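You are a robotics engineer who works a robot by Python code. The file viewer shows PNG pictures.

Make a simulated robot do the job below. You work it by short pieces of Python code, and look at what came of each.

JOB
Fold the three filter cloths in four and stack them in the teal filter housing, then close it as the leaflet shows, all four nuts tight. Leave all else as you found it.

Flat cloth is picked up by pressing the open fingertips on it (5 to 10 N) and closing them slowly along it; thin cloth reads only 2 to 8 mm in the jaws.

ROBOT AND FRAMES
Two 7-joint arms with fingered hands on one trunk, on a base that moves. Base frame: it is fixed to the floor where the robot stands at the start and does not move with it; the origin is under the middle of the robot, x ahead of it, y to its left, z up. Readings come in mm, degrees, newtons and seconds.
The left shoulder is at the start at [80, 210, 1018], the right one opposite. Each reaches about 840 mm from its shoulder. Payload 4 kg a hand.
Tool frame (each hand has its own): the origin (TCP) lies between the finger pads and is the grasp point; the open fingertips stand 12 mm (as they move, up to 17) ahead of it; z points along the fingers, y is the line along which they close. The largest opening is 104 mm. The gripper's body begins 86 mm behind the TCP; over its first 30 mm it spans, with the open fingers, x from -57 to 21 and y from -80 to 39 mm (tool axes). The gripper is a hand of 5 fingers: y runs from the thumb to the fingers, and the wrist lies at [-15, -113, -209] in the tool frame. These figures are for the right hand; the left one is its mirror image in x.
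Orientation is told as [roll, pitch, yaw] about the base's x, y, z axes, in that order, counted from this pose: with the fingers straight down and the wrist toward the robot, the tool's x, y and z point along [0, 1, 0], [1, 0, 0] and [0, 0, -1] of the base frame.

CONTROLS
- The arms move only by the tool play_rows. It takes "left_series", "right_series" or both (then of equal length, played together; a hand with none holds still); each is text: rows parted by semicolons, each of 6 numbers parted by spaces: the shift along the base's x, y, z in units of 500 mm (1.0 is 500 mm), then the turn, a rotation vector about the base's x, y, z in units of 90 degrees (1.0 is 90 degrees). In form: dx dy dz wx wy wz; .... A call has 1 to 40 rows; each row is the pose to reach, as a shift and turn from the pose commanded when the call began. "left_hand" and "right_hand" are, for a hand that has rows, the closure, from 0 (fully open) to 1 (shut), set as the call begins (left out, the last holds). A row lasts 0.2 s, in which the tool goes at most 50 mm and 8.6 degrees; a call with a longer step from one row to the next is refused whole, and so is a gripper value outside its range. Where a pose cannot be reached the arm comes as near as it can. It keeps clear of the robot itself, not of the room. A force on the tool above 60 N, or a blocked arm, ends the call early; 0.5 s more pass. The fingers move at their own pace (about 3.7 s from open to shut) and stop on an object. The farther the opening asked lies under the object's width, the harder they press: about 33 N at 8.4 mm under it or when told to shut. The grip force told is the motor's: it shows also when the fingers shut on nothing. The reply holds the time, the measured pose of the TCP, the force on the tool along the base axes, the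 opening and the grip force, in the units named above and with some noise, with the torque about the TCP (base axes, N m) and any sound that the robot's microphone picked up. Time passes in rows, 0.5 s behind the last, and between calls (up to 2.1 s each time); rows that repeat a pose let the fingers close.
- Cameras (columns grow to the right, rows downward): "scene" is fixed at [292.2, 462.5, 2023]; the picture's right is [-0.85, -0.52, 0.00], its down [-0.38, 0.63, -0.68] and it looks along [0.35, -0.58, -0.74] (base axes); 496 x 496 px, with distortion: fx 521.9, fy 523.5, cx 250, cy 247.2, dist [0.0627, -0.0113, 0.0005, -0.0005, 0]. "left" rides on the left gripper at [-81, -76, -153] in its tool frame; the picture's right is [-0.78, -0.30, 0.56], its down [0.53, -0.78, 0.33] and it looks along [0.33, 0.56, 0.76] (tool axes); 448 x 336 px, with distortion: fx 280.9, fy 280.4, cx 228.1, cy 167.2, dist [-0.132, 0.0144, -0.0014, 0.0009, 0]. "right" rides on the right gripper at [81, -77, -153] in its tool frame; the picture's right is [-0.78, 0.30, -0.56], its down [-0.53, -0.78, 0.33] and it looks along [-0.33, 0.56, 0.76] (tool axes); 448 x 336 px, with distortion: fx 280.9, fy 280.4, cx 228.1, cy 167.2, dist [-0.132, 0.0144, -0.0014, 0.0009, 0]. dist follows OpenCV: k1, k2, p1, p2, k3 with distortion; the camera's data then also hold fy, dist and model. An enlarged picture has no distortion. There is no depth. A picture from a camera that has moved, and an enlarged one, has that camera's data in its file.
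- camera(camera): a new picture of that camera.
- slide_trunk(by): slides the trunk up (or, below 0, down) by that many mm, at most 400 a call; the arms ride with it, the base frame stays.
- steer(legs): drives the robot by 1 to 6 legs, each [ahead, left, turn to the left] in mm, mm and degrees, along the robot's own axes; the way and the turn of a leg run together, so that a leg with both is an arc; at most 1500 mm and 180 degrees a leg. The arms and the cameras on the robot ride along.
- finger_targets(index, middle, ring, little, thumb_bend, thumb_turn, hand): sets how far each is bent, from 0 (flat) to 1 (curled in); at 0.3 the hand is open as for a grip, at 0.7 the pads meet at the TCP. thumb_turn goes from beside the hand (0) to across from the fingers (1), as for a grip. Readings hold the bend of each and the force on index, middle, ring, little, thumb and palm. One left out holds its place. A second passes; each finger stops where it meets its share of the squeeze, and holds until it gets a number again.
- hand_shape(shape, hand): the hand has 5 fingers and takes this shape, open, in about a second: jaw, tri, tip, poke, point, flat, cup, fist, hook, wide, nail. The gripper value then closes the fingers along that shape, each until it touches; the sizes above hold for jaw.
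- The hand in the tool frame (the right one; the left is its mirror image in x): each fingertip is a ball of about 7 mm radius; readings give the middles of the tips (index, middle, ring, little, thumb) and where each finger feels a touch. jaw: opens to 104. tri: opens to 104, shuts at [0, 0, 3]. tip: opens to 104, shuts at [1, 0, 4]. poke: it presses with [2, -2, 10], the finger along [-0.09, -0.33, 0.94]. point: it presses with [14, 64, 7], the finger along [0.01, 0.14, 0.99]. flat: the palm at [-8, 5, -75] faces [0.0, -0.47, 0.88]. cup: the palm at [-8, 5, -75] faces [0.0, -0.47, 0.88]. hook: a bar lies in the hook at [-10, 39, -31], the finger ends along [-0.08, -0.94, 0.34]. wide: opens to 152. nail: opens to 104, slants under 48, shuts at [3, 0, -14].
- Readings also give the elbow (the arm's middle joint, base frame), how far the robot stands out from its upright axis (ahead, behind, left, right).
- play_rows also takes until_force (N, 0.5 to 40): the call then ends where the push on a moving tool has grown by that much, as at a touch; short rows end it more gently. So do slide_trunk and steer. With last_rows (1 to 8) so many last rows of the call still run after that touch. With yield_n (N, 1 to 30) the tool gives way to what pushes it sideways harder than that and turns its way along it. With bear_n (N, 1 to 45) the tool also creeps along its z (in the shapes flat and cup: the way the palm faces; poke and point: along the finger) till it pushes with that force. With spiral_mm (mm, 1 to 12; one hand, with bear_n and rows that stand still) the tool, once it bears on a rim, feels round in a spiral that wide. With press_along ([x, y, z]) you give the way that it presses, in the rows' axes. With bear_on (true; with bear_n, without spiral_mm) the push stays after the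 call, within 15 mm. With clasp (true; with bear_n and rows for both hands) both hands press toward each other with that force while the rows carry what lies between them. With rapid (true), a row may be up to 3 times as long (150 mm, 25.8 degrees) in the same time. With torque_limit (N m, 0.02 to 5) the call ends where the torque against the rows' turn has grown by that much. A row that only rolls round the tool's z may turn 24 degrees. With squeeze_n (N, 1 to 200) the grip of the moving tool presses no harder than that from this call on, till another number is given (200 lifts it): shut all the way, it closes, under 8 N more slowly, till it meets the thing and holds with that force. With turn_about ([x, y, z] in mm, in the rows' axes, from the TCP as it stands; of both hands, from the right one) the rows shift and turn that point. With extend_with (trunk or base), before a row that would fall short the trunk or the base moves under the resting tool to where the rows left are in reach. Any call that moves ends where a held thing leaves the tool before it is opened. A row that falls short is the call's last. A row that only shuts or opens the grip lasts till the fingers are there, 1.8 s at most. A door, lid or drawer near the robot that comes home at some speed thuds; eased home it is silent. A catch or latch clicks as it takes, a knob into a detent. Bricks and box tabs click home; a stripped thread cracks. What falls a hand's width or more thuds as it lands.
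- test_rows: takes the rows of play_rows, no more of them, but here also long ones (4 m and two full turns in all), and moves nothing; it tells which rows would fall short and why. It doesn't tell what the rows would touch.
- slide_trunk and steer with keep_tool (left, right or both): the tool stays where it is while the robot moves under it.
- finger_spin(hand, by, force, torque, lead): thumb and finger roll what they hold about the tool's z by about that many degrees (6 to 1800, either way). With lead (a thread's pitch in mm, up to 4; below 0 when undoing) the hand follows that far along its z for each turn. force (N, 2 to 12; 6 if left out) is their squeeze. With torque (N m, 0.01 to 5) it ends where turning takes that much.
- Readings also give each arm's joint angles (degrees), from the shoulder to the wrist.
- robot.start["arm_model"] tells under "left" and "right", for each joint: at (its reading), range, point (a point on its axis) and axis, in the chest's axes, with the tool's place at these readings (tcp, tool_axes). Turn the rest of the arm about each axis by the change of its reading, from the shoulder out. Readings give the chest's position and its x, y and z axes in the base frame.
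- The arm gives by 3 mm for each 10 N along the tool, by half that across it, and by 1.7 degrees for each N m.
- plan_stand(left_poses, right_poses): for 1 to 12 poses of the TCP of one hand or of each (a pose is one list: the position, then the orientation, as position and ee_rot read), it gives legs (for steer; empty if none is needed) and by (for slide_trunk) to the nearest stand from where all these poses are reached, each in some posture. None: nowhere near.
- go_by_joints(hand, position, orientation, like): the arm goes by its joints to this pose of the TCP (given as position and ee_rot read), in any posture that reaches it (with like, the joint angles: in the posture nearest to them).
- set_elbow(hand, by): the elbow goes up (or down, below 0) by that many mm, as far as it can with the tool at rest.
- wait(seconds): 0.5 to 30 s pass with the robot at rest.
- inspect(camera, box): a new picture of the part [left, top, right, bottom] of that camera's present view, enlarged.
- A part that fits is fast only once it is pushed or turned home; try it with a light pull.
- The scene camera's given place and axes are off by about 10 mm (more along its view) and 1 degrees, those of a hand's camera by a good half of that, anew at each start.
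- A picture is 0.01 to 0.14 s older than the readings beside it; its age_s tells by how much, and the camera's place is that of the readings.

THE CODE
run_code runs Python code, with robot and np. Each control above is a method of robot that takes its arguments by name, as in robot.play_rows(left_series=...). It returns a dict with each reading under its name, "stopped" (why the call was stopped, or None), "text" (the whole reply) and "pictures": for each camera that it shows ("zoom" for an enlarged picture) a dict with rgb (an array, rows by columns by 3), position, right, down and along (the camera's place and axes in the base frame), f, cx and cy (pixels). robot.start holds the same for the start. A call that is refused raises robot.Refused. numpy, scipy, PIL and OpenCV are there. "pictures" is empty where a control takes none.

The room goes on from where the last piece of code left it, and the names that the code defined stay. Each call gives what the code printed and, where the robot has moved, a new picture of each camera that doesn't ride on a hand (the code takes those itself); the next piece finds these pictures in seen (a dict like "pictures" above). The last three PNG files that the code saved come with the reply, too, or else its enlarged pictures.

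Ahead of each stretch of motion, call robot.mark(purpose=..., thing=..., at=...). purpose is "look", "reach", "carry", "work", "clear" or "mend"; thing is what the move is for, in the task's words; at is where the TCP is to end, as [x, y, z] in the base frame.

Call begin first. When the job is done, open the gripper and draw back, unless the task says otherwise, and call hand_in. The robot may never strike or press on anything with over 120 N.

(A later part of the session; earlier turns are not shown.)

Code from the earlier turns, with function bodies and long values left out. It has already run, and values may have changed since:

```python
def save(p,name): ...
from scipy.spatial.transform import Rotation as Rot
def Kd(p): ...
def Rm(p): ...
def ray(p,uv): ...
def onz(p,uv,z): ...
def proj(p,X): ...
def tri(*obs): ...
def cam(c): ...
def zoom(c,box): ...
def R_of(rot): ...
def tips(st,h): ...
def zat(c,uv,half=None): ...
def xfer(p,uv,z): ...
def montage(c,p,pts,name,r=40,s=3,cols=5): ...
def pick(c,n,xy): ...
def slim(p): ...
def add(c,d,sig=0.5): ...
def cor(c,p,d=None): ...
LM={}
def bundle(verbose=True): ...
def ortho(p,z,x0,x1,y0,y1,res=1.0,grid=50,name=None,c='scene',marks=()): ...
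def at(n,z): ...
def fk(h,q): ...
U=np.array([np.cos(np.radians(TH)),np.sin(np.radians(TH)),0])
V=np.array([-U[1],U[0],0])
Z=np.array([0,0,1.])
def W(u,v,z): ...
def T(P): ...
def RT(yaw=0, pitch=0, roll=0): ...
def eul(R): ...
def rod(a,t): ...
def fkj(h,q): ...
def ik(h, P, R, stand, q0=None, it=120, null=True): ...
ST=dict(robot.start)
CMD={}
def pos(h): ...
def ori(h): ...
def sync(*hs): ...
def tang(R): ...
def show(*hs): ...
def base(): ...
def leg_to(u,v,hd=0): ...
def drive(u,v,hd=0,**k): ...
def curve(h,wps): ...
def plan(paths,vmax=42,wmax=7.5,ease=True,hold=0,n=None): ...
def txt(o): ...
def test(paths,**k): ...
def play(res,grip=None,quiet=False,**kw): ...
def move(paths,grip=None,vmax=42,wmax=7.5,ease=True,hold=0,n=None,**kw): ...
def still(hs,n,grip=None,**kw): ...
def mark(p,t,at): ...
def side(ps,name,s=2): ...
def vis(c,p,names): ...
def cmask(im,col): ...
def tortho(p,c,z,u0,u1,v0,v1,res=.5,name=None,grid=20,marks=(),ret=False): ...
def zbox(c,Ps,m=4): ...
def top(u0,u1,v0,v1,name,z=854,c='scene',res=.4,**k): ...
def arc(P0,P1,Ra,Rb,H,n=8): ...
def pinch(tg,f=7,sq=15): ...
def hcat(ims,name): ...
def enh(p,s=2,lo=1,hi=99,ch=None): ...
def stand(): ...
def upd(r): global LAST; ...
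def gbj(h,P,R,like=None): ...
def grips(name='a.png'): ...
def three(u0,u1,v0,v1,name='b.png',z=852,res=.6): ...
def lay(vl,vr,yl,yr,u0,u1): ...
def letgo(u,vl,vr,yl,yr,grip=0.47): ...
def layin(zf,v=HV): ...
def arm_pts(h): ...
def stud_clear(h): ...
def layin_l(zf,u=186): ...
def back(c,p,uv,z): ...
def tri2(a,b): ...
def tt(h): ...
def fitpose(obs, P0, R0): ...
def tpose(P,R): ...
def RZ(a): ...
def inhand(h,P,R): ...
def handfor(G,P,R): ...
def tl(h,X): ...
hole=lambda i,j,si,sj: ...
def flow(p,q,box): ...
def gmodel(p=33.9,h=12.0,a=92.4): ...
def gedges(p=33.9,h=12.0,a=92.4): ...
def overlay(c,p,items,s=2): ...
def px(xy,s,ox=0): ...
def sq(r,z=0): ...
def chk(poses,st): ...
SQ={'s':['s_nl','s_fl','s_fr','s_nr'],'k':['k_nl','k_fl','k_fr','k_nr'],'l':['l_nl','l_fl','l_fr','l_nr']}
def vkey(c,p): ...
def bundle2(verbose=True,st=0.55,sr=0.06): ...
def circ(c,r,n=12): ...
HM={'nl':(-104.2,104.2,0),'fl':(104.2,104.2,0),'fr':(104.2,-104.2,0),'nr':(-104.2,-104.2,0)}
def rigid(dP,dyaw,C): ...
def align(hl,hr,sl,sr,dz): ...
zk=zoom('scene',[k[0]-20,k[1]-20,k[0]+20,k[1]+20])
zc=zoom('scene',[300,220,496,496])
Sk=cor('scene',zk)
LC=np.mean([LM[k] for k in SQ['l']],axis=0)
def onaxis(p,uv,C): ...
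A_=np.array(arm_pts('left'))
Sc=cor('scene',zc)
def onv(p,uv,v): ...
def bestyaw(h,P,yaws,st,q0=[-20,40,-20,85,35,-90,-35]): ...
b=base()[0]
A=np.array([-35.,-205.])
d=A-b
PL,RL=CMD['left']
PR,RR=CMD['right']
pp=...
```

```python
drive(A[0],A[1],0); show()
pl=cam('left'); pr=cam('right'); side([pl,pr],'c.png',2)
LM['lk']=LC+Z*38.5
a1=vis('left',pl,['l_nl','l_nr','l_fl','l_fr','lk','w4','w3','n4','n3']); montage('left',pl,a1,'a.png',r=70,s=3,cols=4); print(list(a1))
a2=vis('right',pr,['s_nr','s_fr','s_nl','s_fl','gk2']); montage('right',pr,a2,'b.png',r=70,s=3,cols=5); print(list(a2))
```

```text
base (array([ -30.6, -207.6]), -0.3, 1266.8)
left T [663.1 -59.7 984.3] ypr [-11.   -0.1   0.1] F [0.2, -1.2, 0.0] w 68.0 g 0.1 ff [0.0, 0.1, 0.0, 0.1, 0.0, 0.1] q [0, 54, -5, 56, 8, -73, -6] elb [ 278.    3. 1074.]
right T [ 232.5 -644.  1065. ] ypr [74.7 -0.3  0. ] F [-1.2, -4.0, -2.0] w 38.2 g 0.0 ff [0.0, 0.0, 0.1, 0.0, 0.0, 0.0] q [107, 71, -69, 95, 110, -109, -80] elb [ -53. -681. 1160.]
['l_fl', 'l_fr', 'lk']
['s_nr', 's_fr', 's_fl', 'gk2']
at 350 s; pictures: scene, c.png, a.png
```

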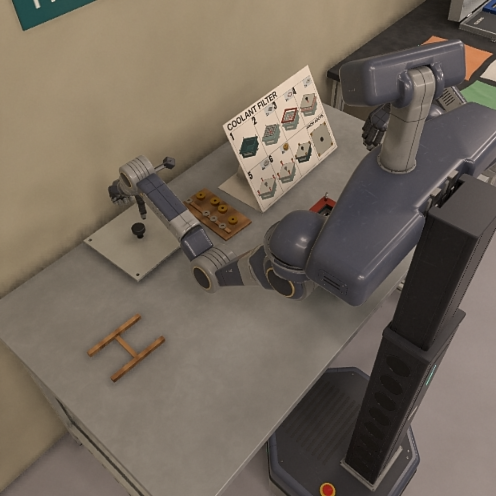

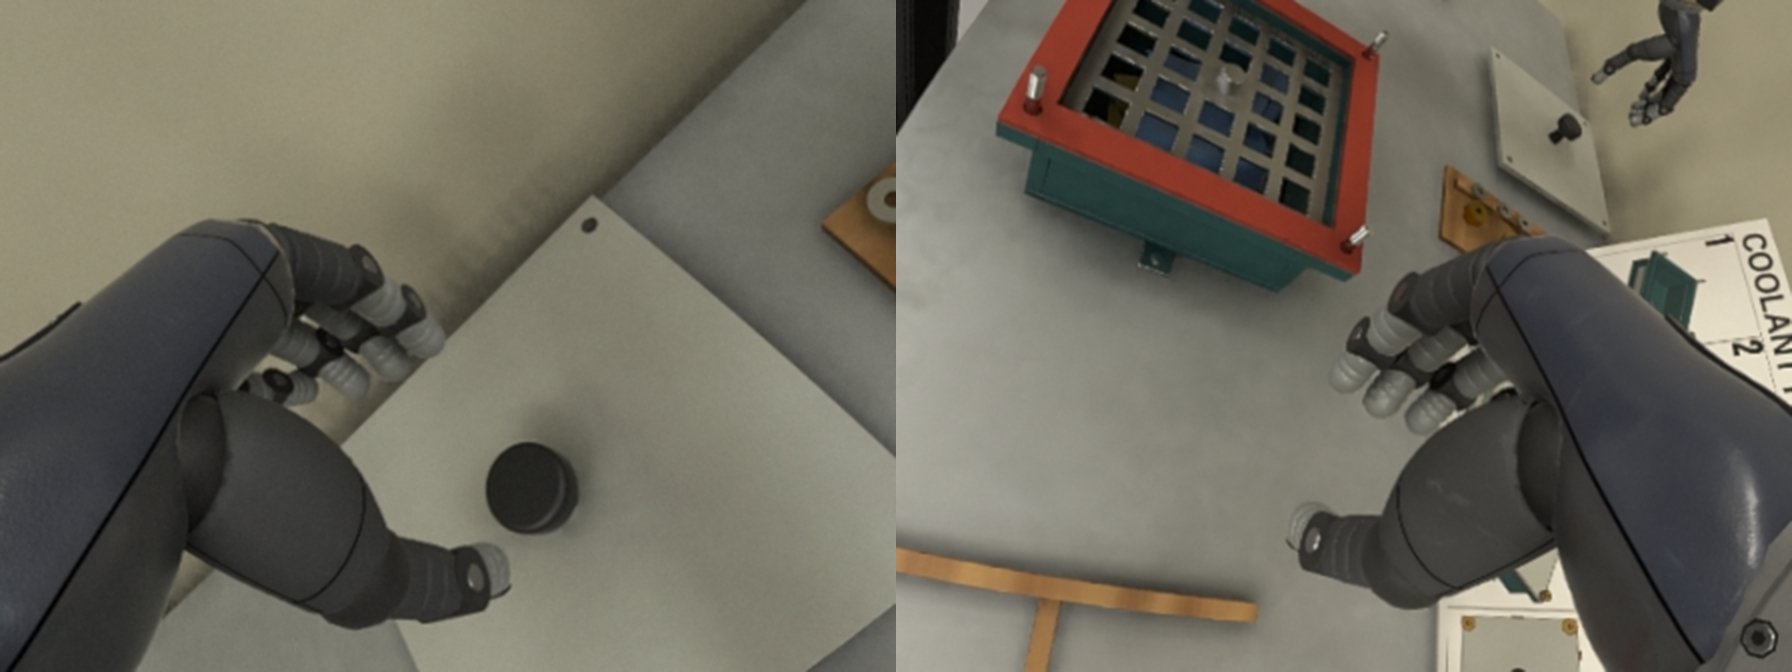

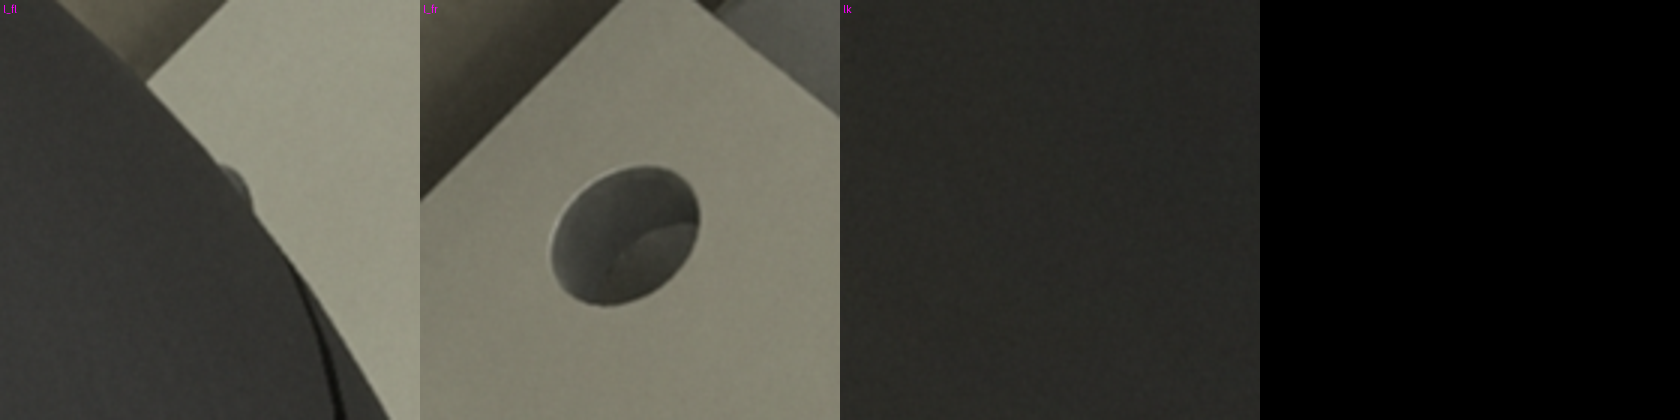

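View /workdir/runs/start0/b.png

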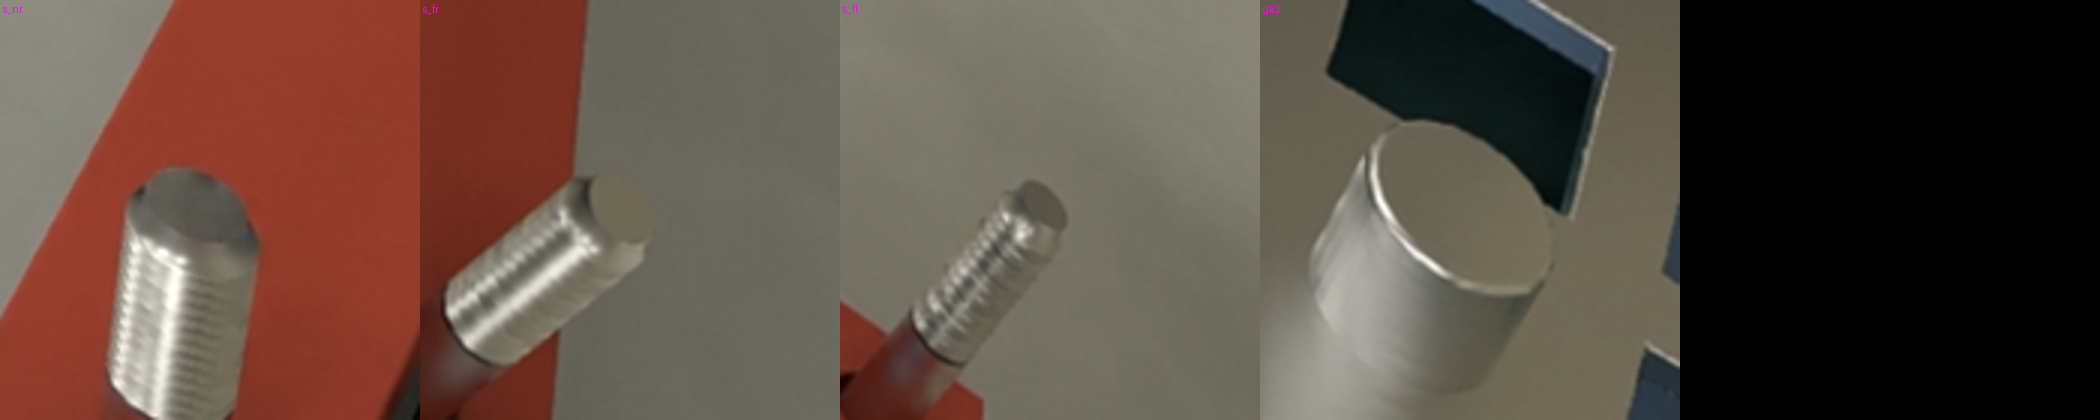

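```python
add('left',{'l_fr':(625,236)},0.35)
zl=zoom('left',[222,212,306,275]); lc=T(LC)
hcat([enh(zl,2),tortho(zl,'left',910.5,lc[0]-30,lc[0]+30,lc[1]-30,lc[1]+30,0.1,grid=5),tortho(zl,'left',897,lc[0]-30,lc[0]+30,lc[1]-30,lc[1]+30,0.1,grid=5)],'c.png')
```

```text
at 350 s; pictures: none, as the robot has not moved
```

View /workdir/runs/start0/c.png

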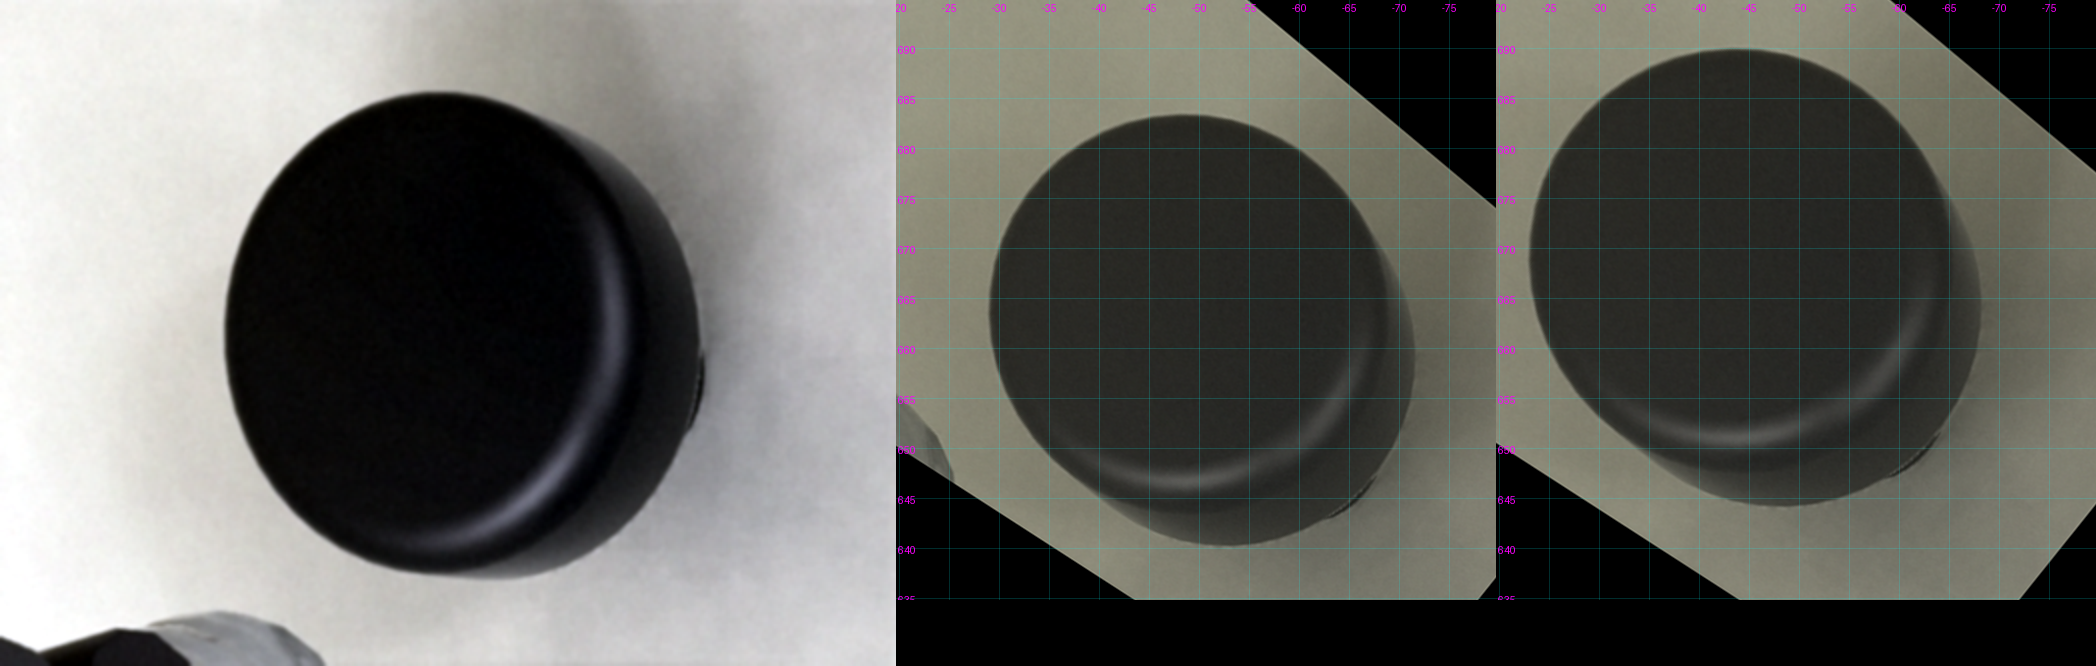

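```python
add('right',{'s_nr':(194,206),'s_fr':(622,206),'s_fl':(1042,204),'gk2':(1460,207)},0.35)
sync('left'); Rl=RT(-10,0,0); KP=W(664.2,-48.8,886); Pg=KP-2.5*Rl[:,0]
move({'left':[(Pg+Z*60,Rl),(Pg+Z*30,Rl),(Pg,Rl)]},vmax=22,grip=0.45)
mark('carry','lid',W(189,-364,966))
still(['left'],7,grip=1.0,squeeze_n=200)
print(tt('left').tolist(),ST.get('left_touch'),ST.get('left_mean force'),ST['left_bend'])
zl=zoom('left',[140,130,320,265]); k=proj(cor('scene',cam('scene')),KP)[0]; zk=zoom('scene',[k[0]-25,k[1]-32,k[0]+25,k[1]+18]); side([zl,zk],'a.png',2)
```

```text
left T [663.8 -51.  885.4] ypr [-10.2   0.1  -0.2] F [0.6, -1.1, 0.5] w 57.1 g 0.1 ff [0.0, 0.1, 0.1, 0.0, 0.0, 0.0] q [0, 48, -5, 47, 9, -58, -8] elb [ 255.    5. 1051.]
left T [664.8 -52.2 884.2] ypr [-10.4   0.6   0.5] F [-0.5, -1.2, 0.1] w 18.0 g 32.7 ff [26.9, 22.9, 0.0, 0.1, 32.2, 0.0] q [0, 47, -5, 48, 8, -57, -8] elb [ 254.    4. 1049.]
[[-3.9, 13.1, 4.0], [11.8, 11.5, 3.8], [26.9, 6.0, 0.9], [43.1, 40.4, -11.9], [0.7, -14.2, 0.1]] [[-4.2, 19.5, -15.0], [6.6, 8.2, 6.5], None, None, [1.2, -16.4, -12.3]] [-0.17, -1.19, 0.53] [0.67, 0.67, 0.7, 0.45, 0.62, 1.0]
at 356 s; pictures: scene, a.png
```

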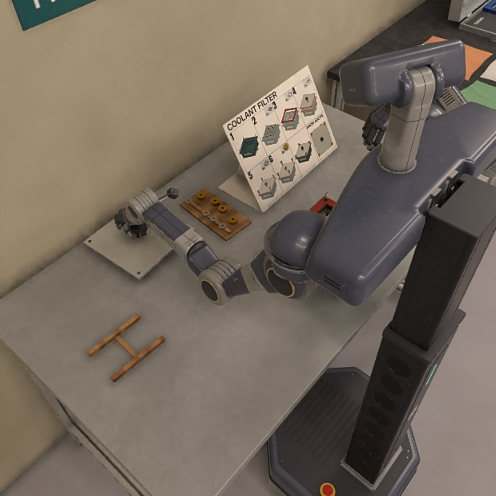

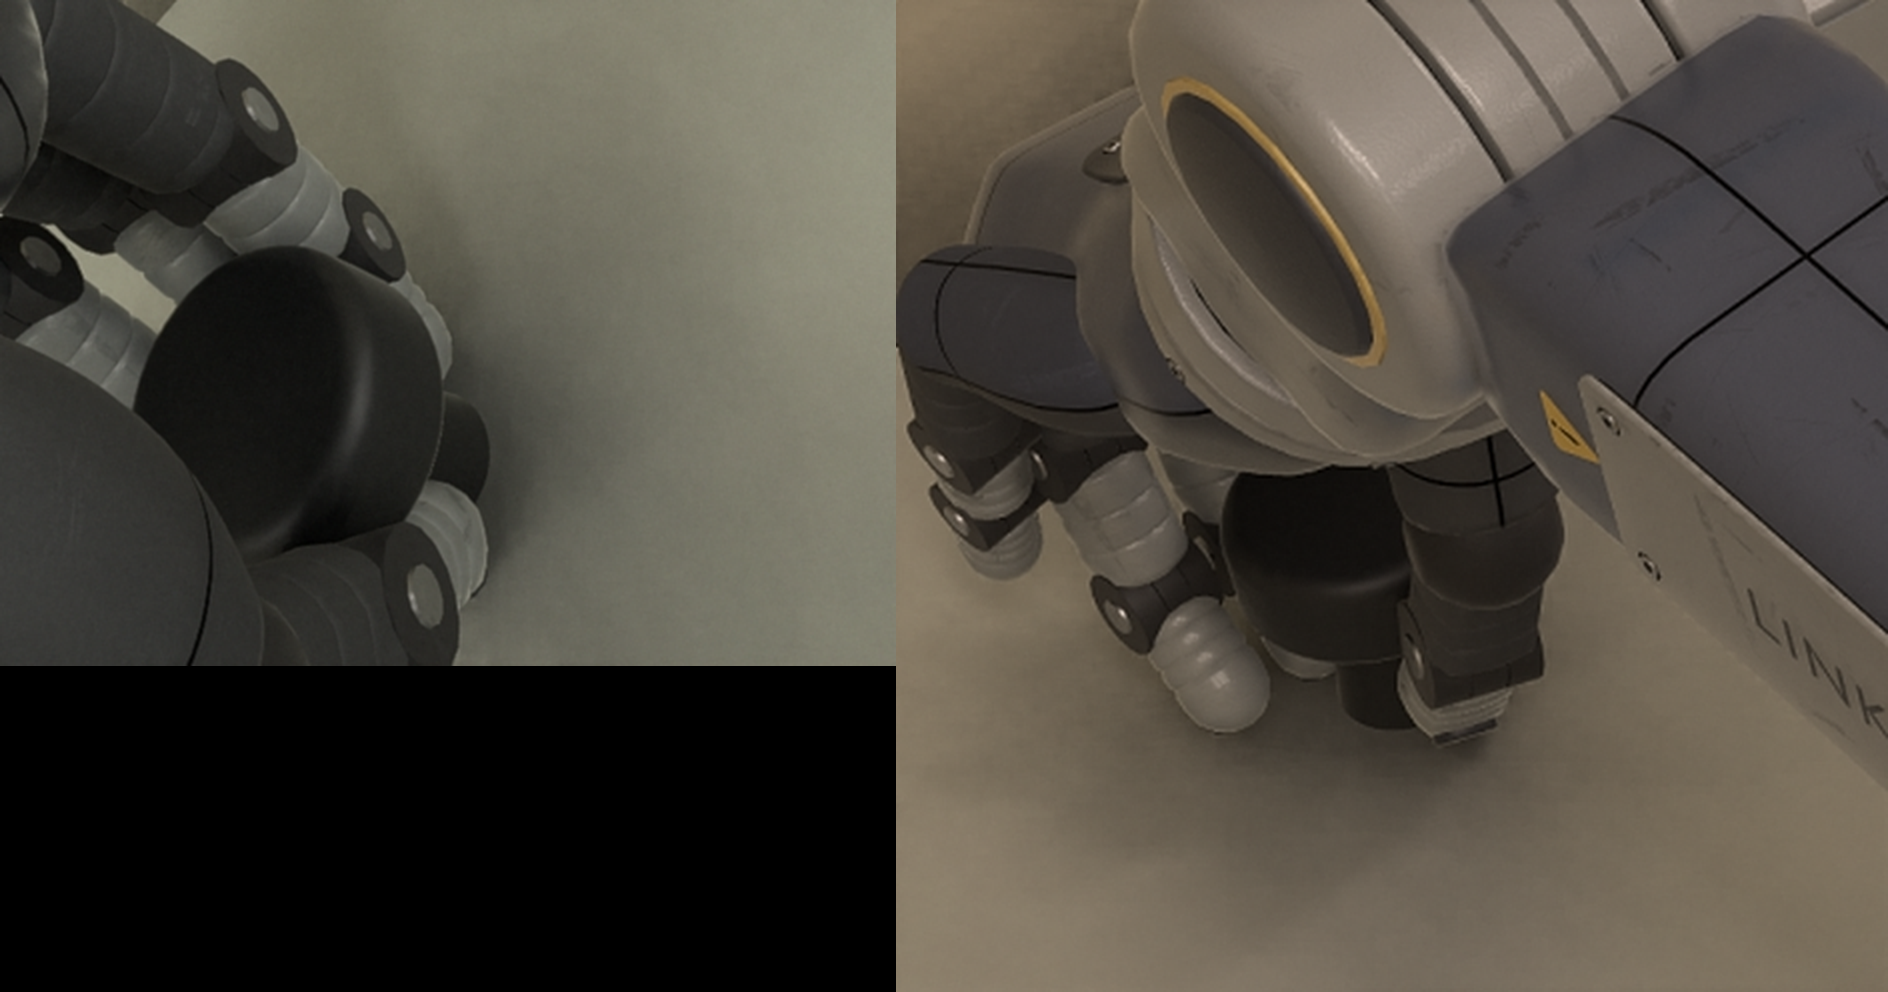

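```python
P0,R0=CMD['left']
move({'left':[(P0+Z*26-U*4,None)]},vmax=5,hold=3,ease=False)
print(tt('left').tolist(),ST.get('left_touch'),ST.get('left_mean force'),ST['left_bend'])
LE=sq(117.5)
for m in HM.values(): LE+=circ(m,5.3)
pl=cam('left'); zs=zbox('scene',[W(a_,b_,890) for a_ in(535,795) for b_ in(85,-175)])
it=[(LC+Z*22-U*4,RZ(1.6),LE,(0,255,255,160))]
hcat([overlay('left',pl,it,2),overlay('scene',zs,it,2)],'a.png')
```

```text
left T [659.8 -50.6 912. ] ypr [-10.2  -0.   -0.1] F [-0.7, -0.1, -12.5] w 16.3 g 33.4 ff [26.0, 26.9, 0.1, 0.0, 38.0, 0.0] q [0, 48, -5, 52, 8, -63, -7] elb [ 255.    5. 1051.]
[[-4.9, 13.5, 2.6], [8.6, 8.6, 4.1], [27.9, 5.7, 0.1], [43.1, 40.4, -11.9], [0.1, -13.4, 0.7]] [[-3.8, 20.2, -13.9], [5.4, 6.5, 4.9], None, None, [0.3, -14.6, -6.7]] [1.05, -0.12, -12.4] [0.67, 0.68, 0.7, 0.45, 0.62, 1.0]
at 358 s; pictures: scene, a.png
```

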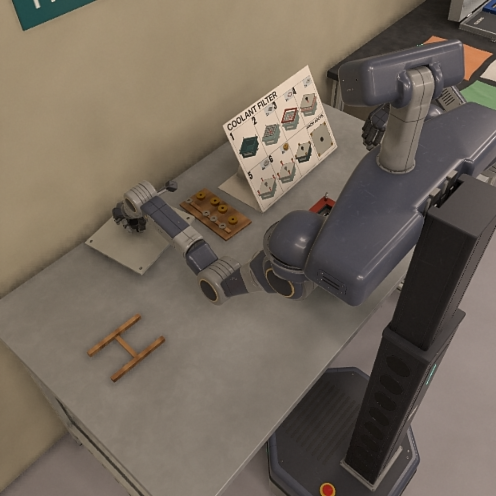

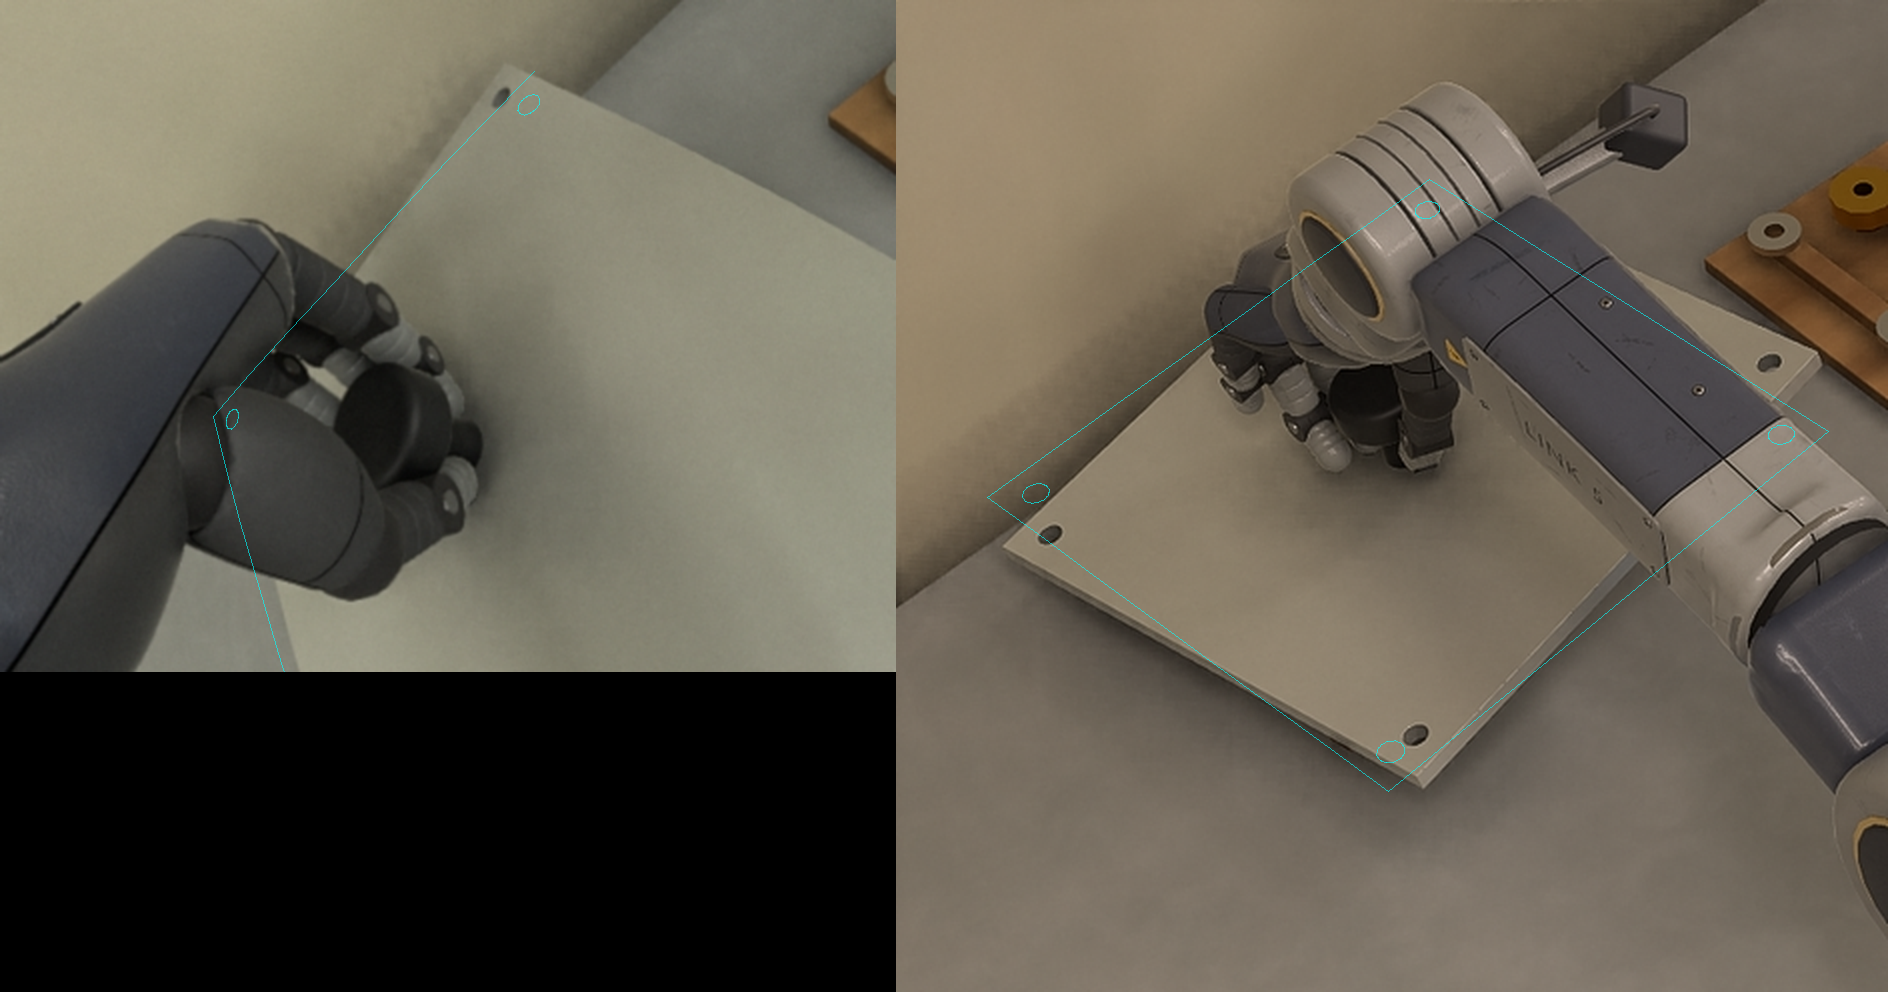

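```python
L_,S_=cor('left',pl),cor('scene',zs)
obs=[(L_,px((501,98),2),HM['fr']),(S_,px((1049,535),2,896),HM['fl']),(S_,px((1415,735),2,896),HM['nl']),(S_,px((1769,362),2,896),HM['nr']),(S_,px((1004,546),2,896),(117.5,117.5,0)),(S_,px((1819,353),2,896),(-117.5,-117.5,0))]
Pl_,Rl_,e=fitpose(obs,LC+Z*22,RZ(1.6)); print(tpose(Pl_,Rl_),e,np.degrees(np.arccos(Rl_[2,2])),tl('left',Pl_))
print([T(Pl_+Rl_@np.array([i*117.5,j*117.5,-8])).round().tolist() for i in(1,-1) for j in (1,-1)])
print(tl('left',Pl_+Rl_[:,2]*24))
pr=cam('right'); q=proj(cor('right',pr),Pl_)[0]; zr=zoom('right',[q[0]-60,max(q[1]-60,0),q[0]+60,q[1]+60]); overlay('right',zr,[(Pl_,Rl_,LE,(0,255,255,160))],3).save('a.png')
```

```text
(array([658.5, -49.4, 905. ]), array([ 4.9,  6.4, -6.3])) [0.3 0.3 0.1 0.8 0.1 0.9] 8.943792981341053 [ 0.9 -1.5  7. ]
[[763.0, 76.0, 871.0], [785.0, -157.0, 897.0], [530.0, 56.0, 897.0], [553.0, -177.0, 923.0]]
[  4.1   0.3 -16.7]
at 358 s; pictures: a.png
```

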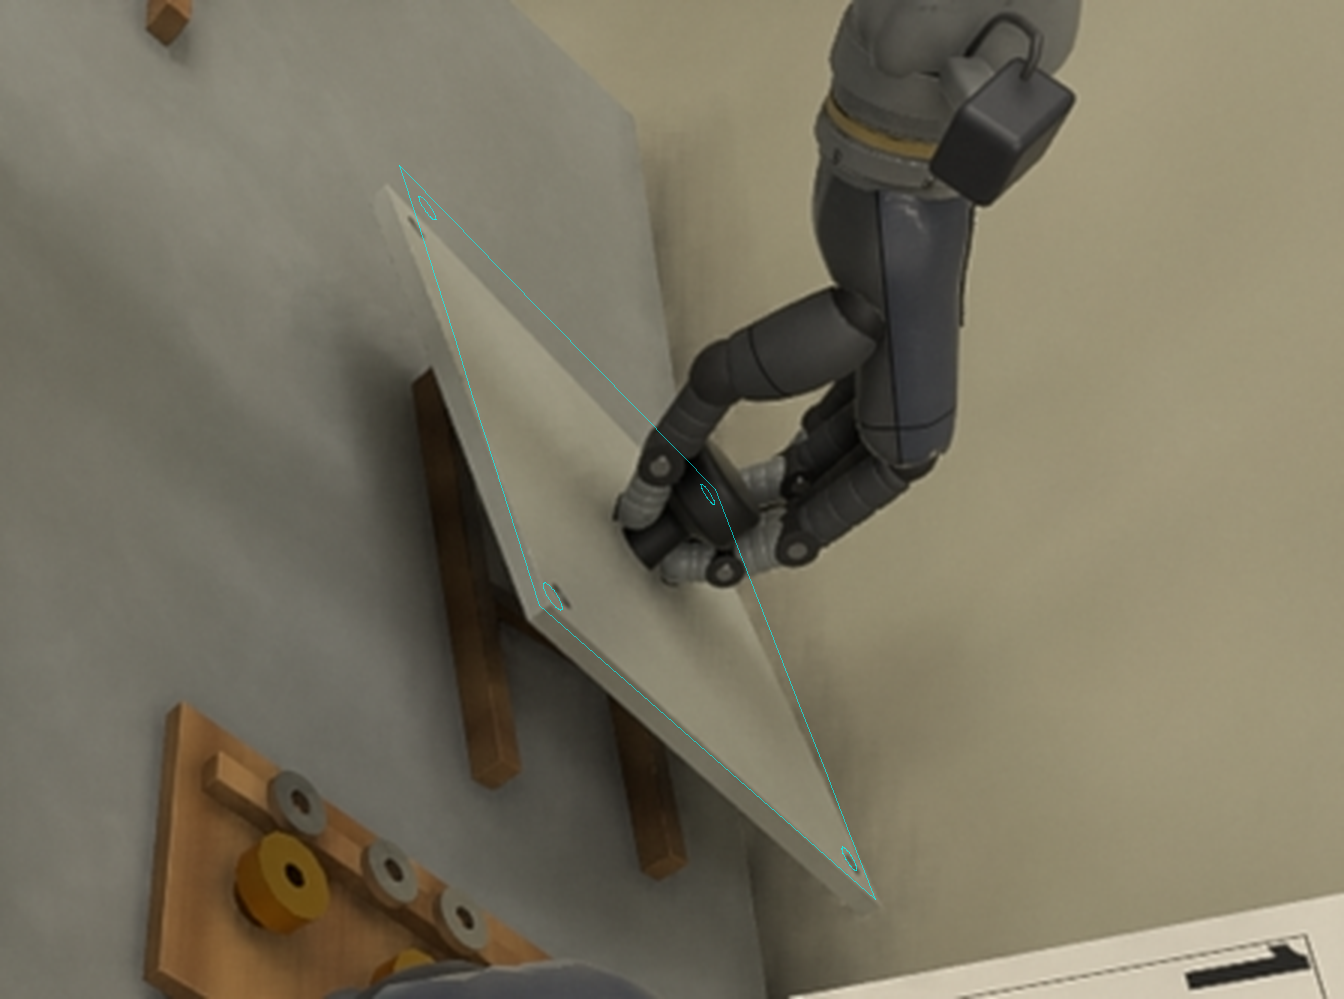

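```python
R_c=cor('right',zr)
obs2=obs+[(R_c,px((415,226),3),HM['nl']),(R_c,px((562,597),3),HM['nr']),(R_c,px((389,184),3),(-117.5,117.5,0)),(R_c,px((853,866),3),HM['fr'])]
Pl_,Rl_,e=fitpose(obs2,Pl_,Rl_); print(tpose(Pl_,Rl_),e,np.degrees(np.arccos(Rl_[2,2])),tl('left',Pl_))
G=inhand('left',Pl_,Rl_)
for yaw in (0.3,-89.7):
  for st in [stand(),(-200,-207,0,1266),(-150,-207,0,1266)]:
    Pf,Rf=handfor(G,W(188.6,-364,990),RZ(yaw)); print(yaw,T(Pf).round(),tang(Rf).round(1),ik('left',Pf,Rf,st,ST['left_joint angles']))
```

```text
(array([660.7, -50.6, 902.3]), array([ 4.7,  6. , -7.6])) [1.7 1.3 1.7 0.2 1.2 1.8 2.  2.8 1.1 1. ] 9.649908295509569 [0.2 0.8 9.7]
0.3 [ 187. -365.  999.] [-15.3   3.8   8.8] (array([ -85.,   30.,   -4.,   99.,  -45., -115.,   46.]), np.float64(4.1), 0, array([  62., -128.,  996.]))
0.3 [ 187. -365.  999.] [-15.3   3.8   8.8] (array([-64.,  36.,   2.,  88., -35., -98.,  31.]), np.float64(0.0), 17, array([ -51., -141., 1013.]))
0.3 [ 187. -365.  999.] [-15.3   3.8   8.8] (array([ -70.,   33.,    1.,   93.,  -38., -103.,   35.]), np.float64(0.0), 12, array([ -21., -135., 1005.]))
-89.7 [ 187. -362.  999.] [-105.3    3.8    8.8] (array([ -2.,  42., -72., 114.,  46., -78., -12.]), np.float64(0.0), 33, array([ 247.,   15., 1039.]))
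-89.7 [ 187. -362.  999.] [-105.3    3.8    8.8] (array([ -1.,  51., -56.,  86.,  64., -76., -41.]), np.float64(0.0), 39, array([ 106.,   17., 1070.]))
-89.7 [ 187. -362.  999.] [-105.3    3.8    8.8] (array([  1.,  49., -62.,  96.,  61., -75., -32.]), np.float64(0.0), 40, array([ 148.,   26., 1062.]))
at 358 s; pictures: none, as the robot has not moved
```

```python
ps=cam('scene'); z1=zat('scene',(263,211)); z2=zat('scene',(224,126)); pr=cam('right'); z3=zat('right',((1768-896)/2,221/2))
side([z1,z2,z3],'a.png',1)
```

```text
at 358 s; pictures: a.png
```

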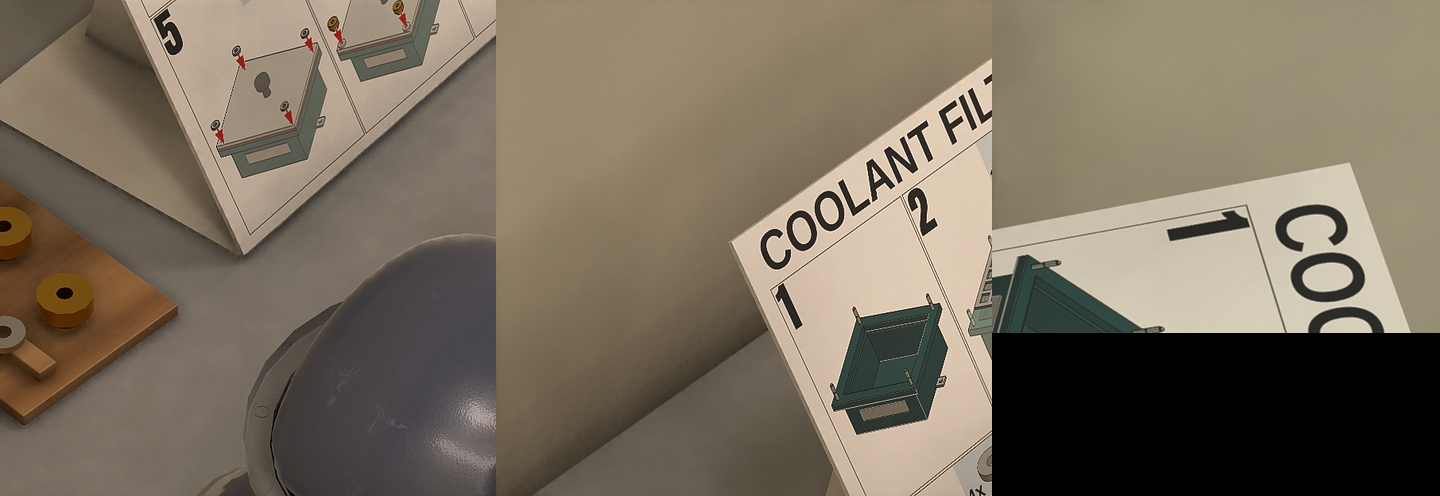

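```python
LB=onz(cor('scene',z1),(245,254),853); LT,e=tri((cor('scene',z2),(732-496,241)),(cor('right',z3),(1350-992,163))); print(T(LB),T(LT),e,T(onz(cor('scene',z1),(0,100),852)))
sync('left')
way=[(640,-50,935,3),(560,-55,985,-8),(410,-105,1012,-38),(265,-230,1014,-70),(195,-345,1010,-87),(188.6,-364,1000,-89.7)]
pp={'left':[handfor(G,W(*w[:3]),RZ(w[3])) for w in way]}
rows=plan(pp,26,4)['left']; P0,R0=CMD['left']
for r in rows[::3]:
    Rh=Rot.from_rotvec(r[3:],degrees=True).as_matrix()@R0; Pc=P0+r[:3]+Rh@G[0]; Rc=Rh@G[1]
    C=np.array([T(Pc+Rc@np.array([i*117.5,j*117.5,-8])) for i,j in((1,1),(1,-1),(-1,-1),(-1,1))])
    ed=np.vstack([np.linspace(C[i],C[(i+1)%4],20) for i in range(4)]); lf=np.linspace(T(LB),T(LT),30)
    print(T(Pc).round(),'maxu',C[:,0].max().round(),'minz',C[:,2].min().round(),'leaf',np.linalg.norm(ed[:,None]-lf[None],axis=2).min().round(),'minu',C[:,0].min().round())
test(pp)
```

```text
[ 461.55219856 -378.10921591  853.        ] [ 609.80123168 -371.40819072 1116.4       ] [0.1, 0.1] [ 644.94869339 -382.70221391  852.        ]
[659. -50. 907.] maxu 786.0 minz 878.0 leaf 204.0 minu 531.0
[630. -50. 944.] maxu 751.0 minz 936.0 leaf 204.0 minu 509.0
[562. -55. 985.] maxu 694.0 minz 977.0 leaf 203.0 minu 429.0
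[ 501.  -67. 1000.] maxu 650.0 minz 992.0 leaf 161.0 minu 352.0
[ 443.  -89. 1010.] maxu 605.0 minz 1002.0 leaf 135.0 minu 282.0
[ 388. -118. 1013.] maxu 554.0 minz 1005.0 leaf 162.0 minu 221.0
[ 332. -160. 1013.] maxu 496.0 minz 1005.0 leaf 174.0 minu 168.0
[ 281. -212. 1014.] maxu 436.0 minz 1006.0 leaf 142.0 minu 126.0
[ 235. -270. 1014.] maxu 377.0 minz 1006.0 leaf 150.0 minu 94.0
[ 198. -338. 1011.] maxu 323.0 minz 1003.0 leaf 198.0 minu 73.0
18 rows: every row is in reach
left fingertips at the last pose, as now bent (base frame): [[619.0, -487.0, 1007.0], [632.0, -489.0, 1008.0], [650.0, -493.0, 1014.0], [649.0, -530.0, 1031.0], [634.0, -464.0, 1008.0]]
at 358 s; pictures: scene
```

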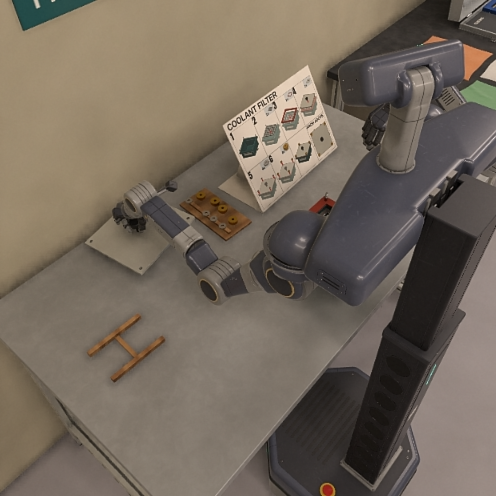

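```python
move(pp,vmax=24,wmax=3.6,hold=1)
print(tt('left').tolist(),ST.get('left_touch'))
Pp=pos('left')+ori('left')@G[0]; Rp=ori('left')@G[1]
pl=cam('left'); pr=cam('right')
it=[(Pp,Rp,LE,(0,255,255,160))]
overlay('left',pl,it,3).save('a.png'); overlay('right',pr,it,4).save('b.png')
```

```text
left T [ 187.6 -363.  1010.2] ypr [-104.9    4.1    8.6] F [0.1, 0.0, -12.1] w 15.6 g 33.0 ff [22.0, 12.4, 0.0, 0.0, 35.9, 0.0] q [-28, 25, -34, 115, 34, -94, -28] elb [149. -39. 987.]
[[-7.4, 11.7, 3.2], [10.6, 6.9, 2.8], [27.9, 5.7, 0.1], [43.1, 40.4, -11.9], [0.3, -15.0, 1.3]] [[-5.9, 18.9, -14.3], [11.1, 18.9, -10.7], None, None, [-0.2, -15.7, -7.4]]
at 366 s; pictures: scene, a.png, b.png
```

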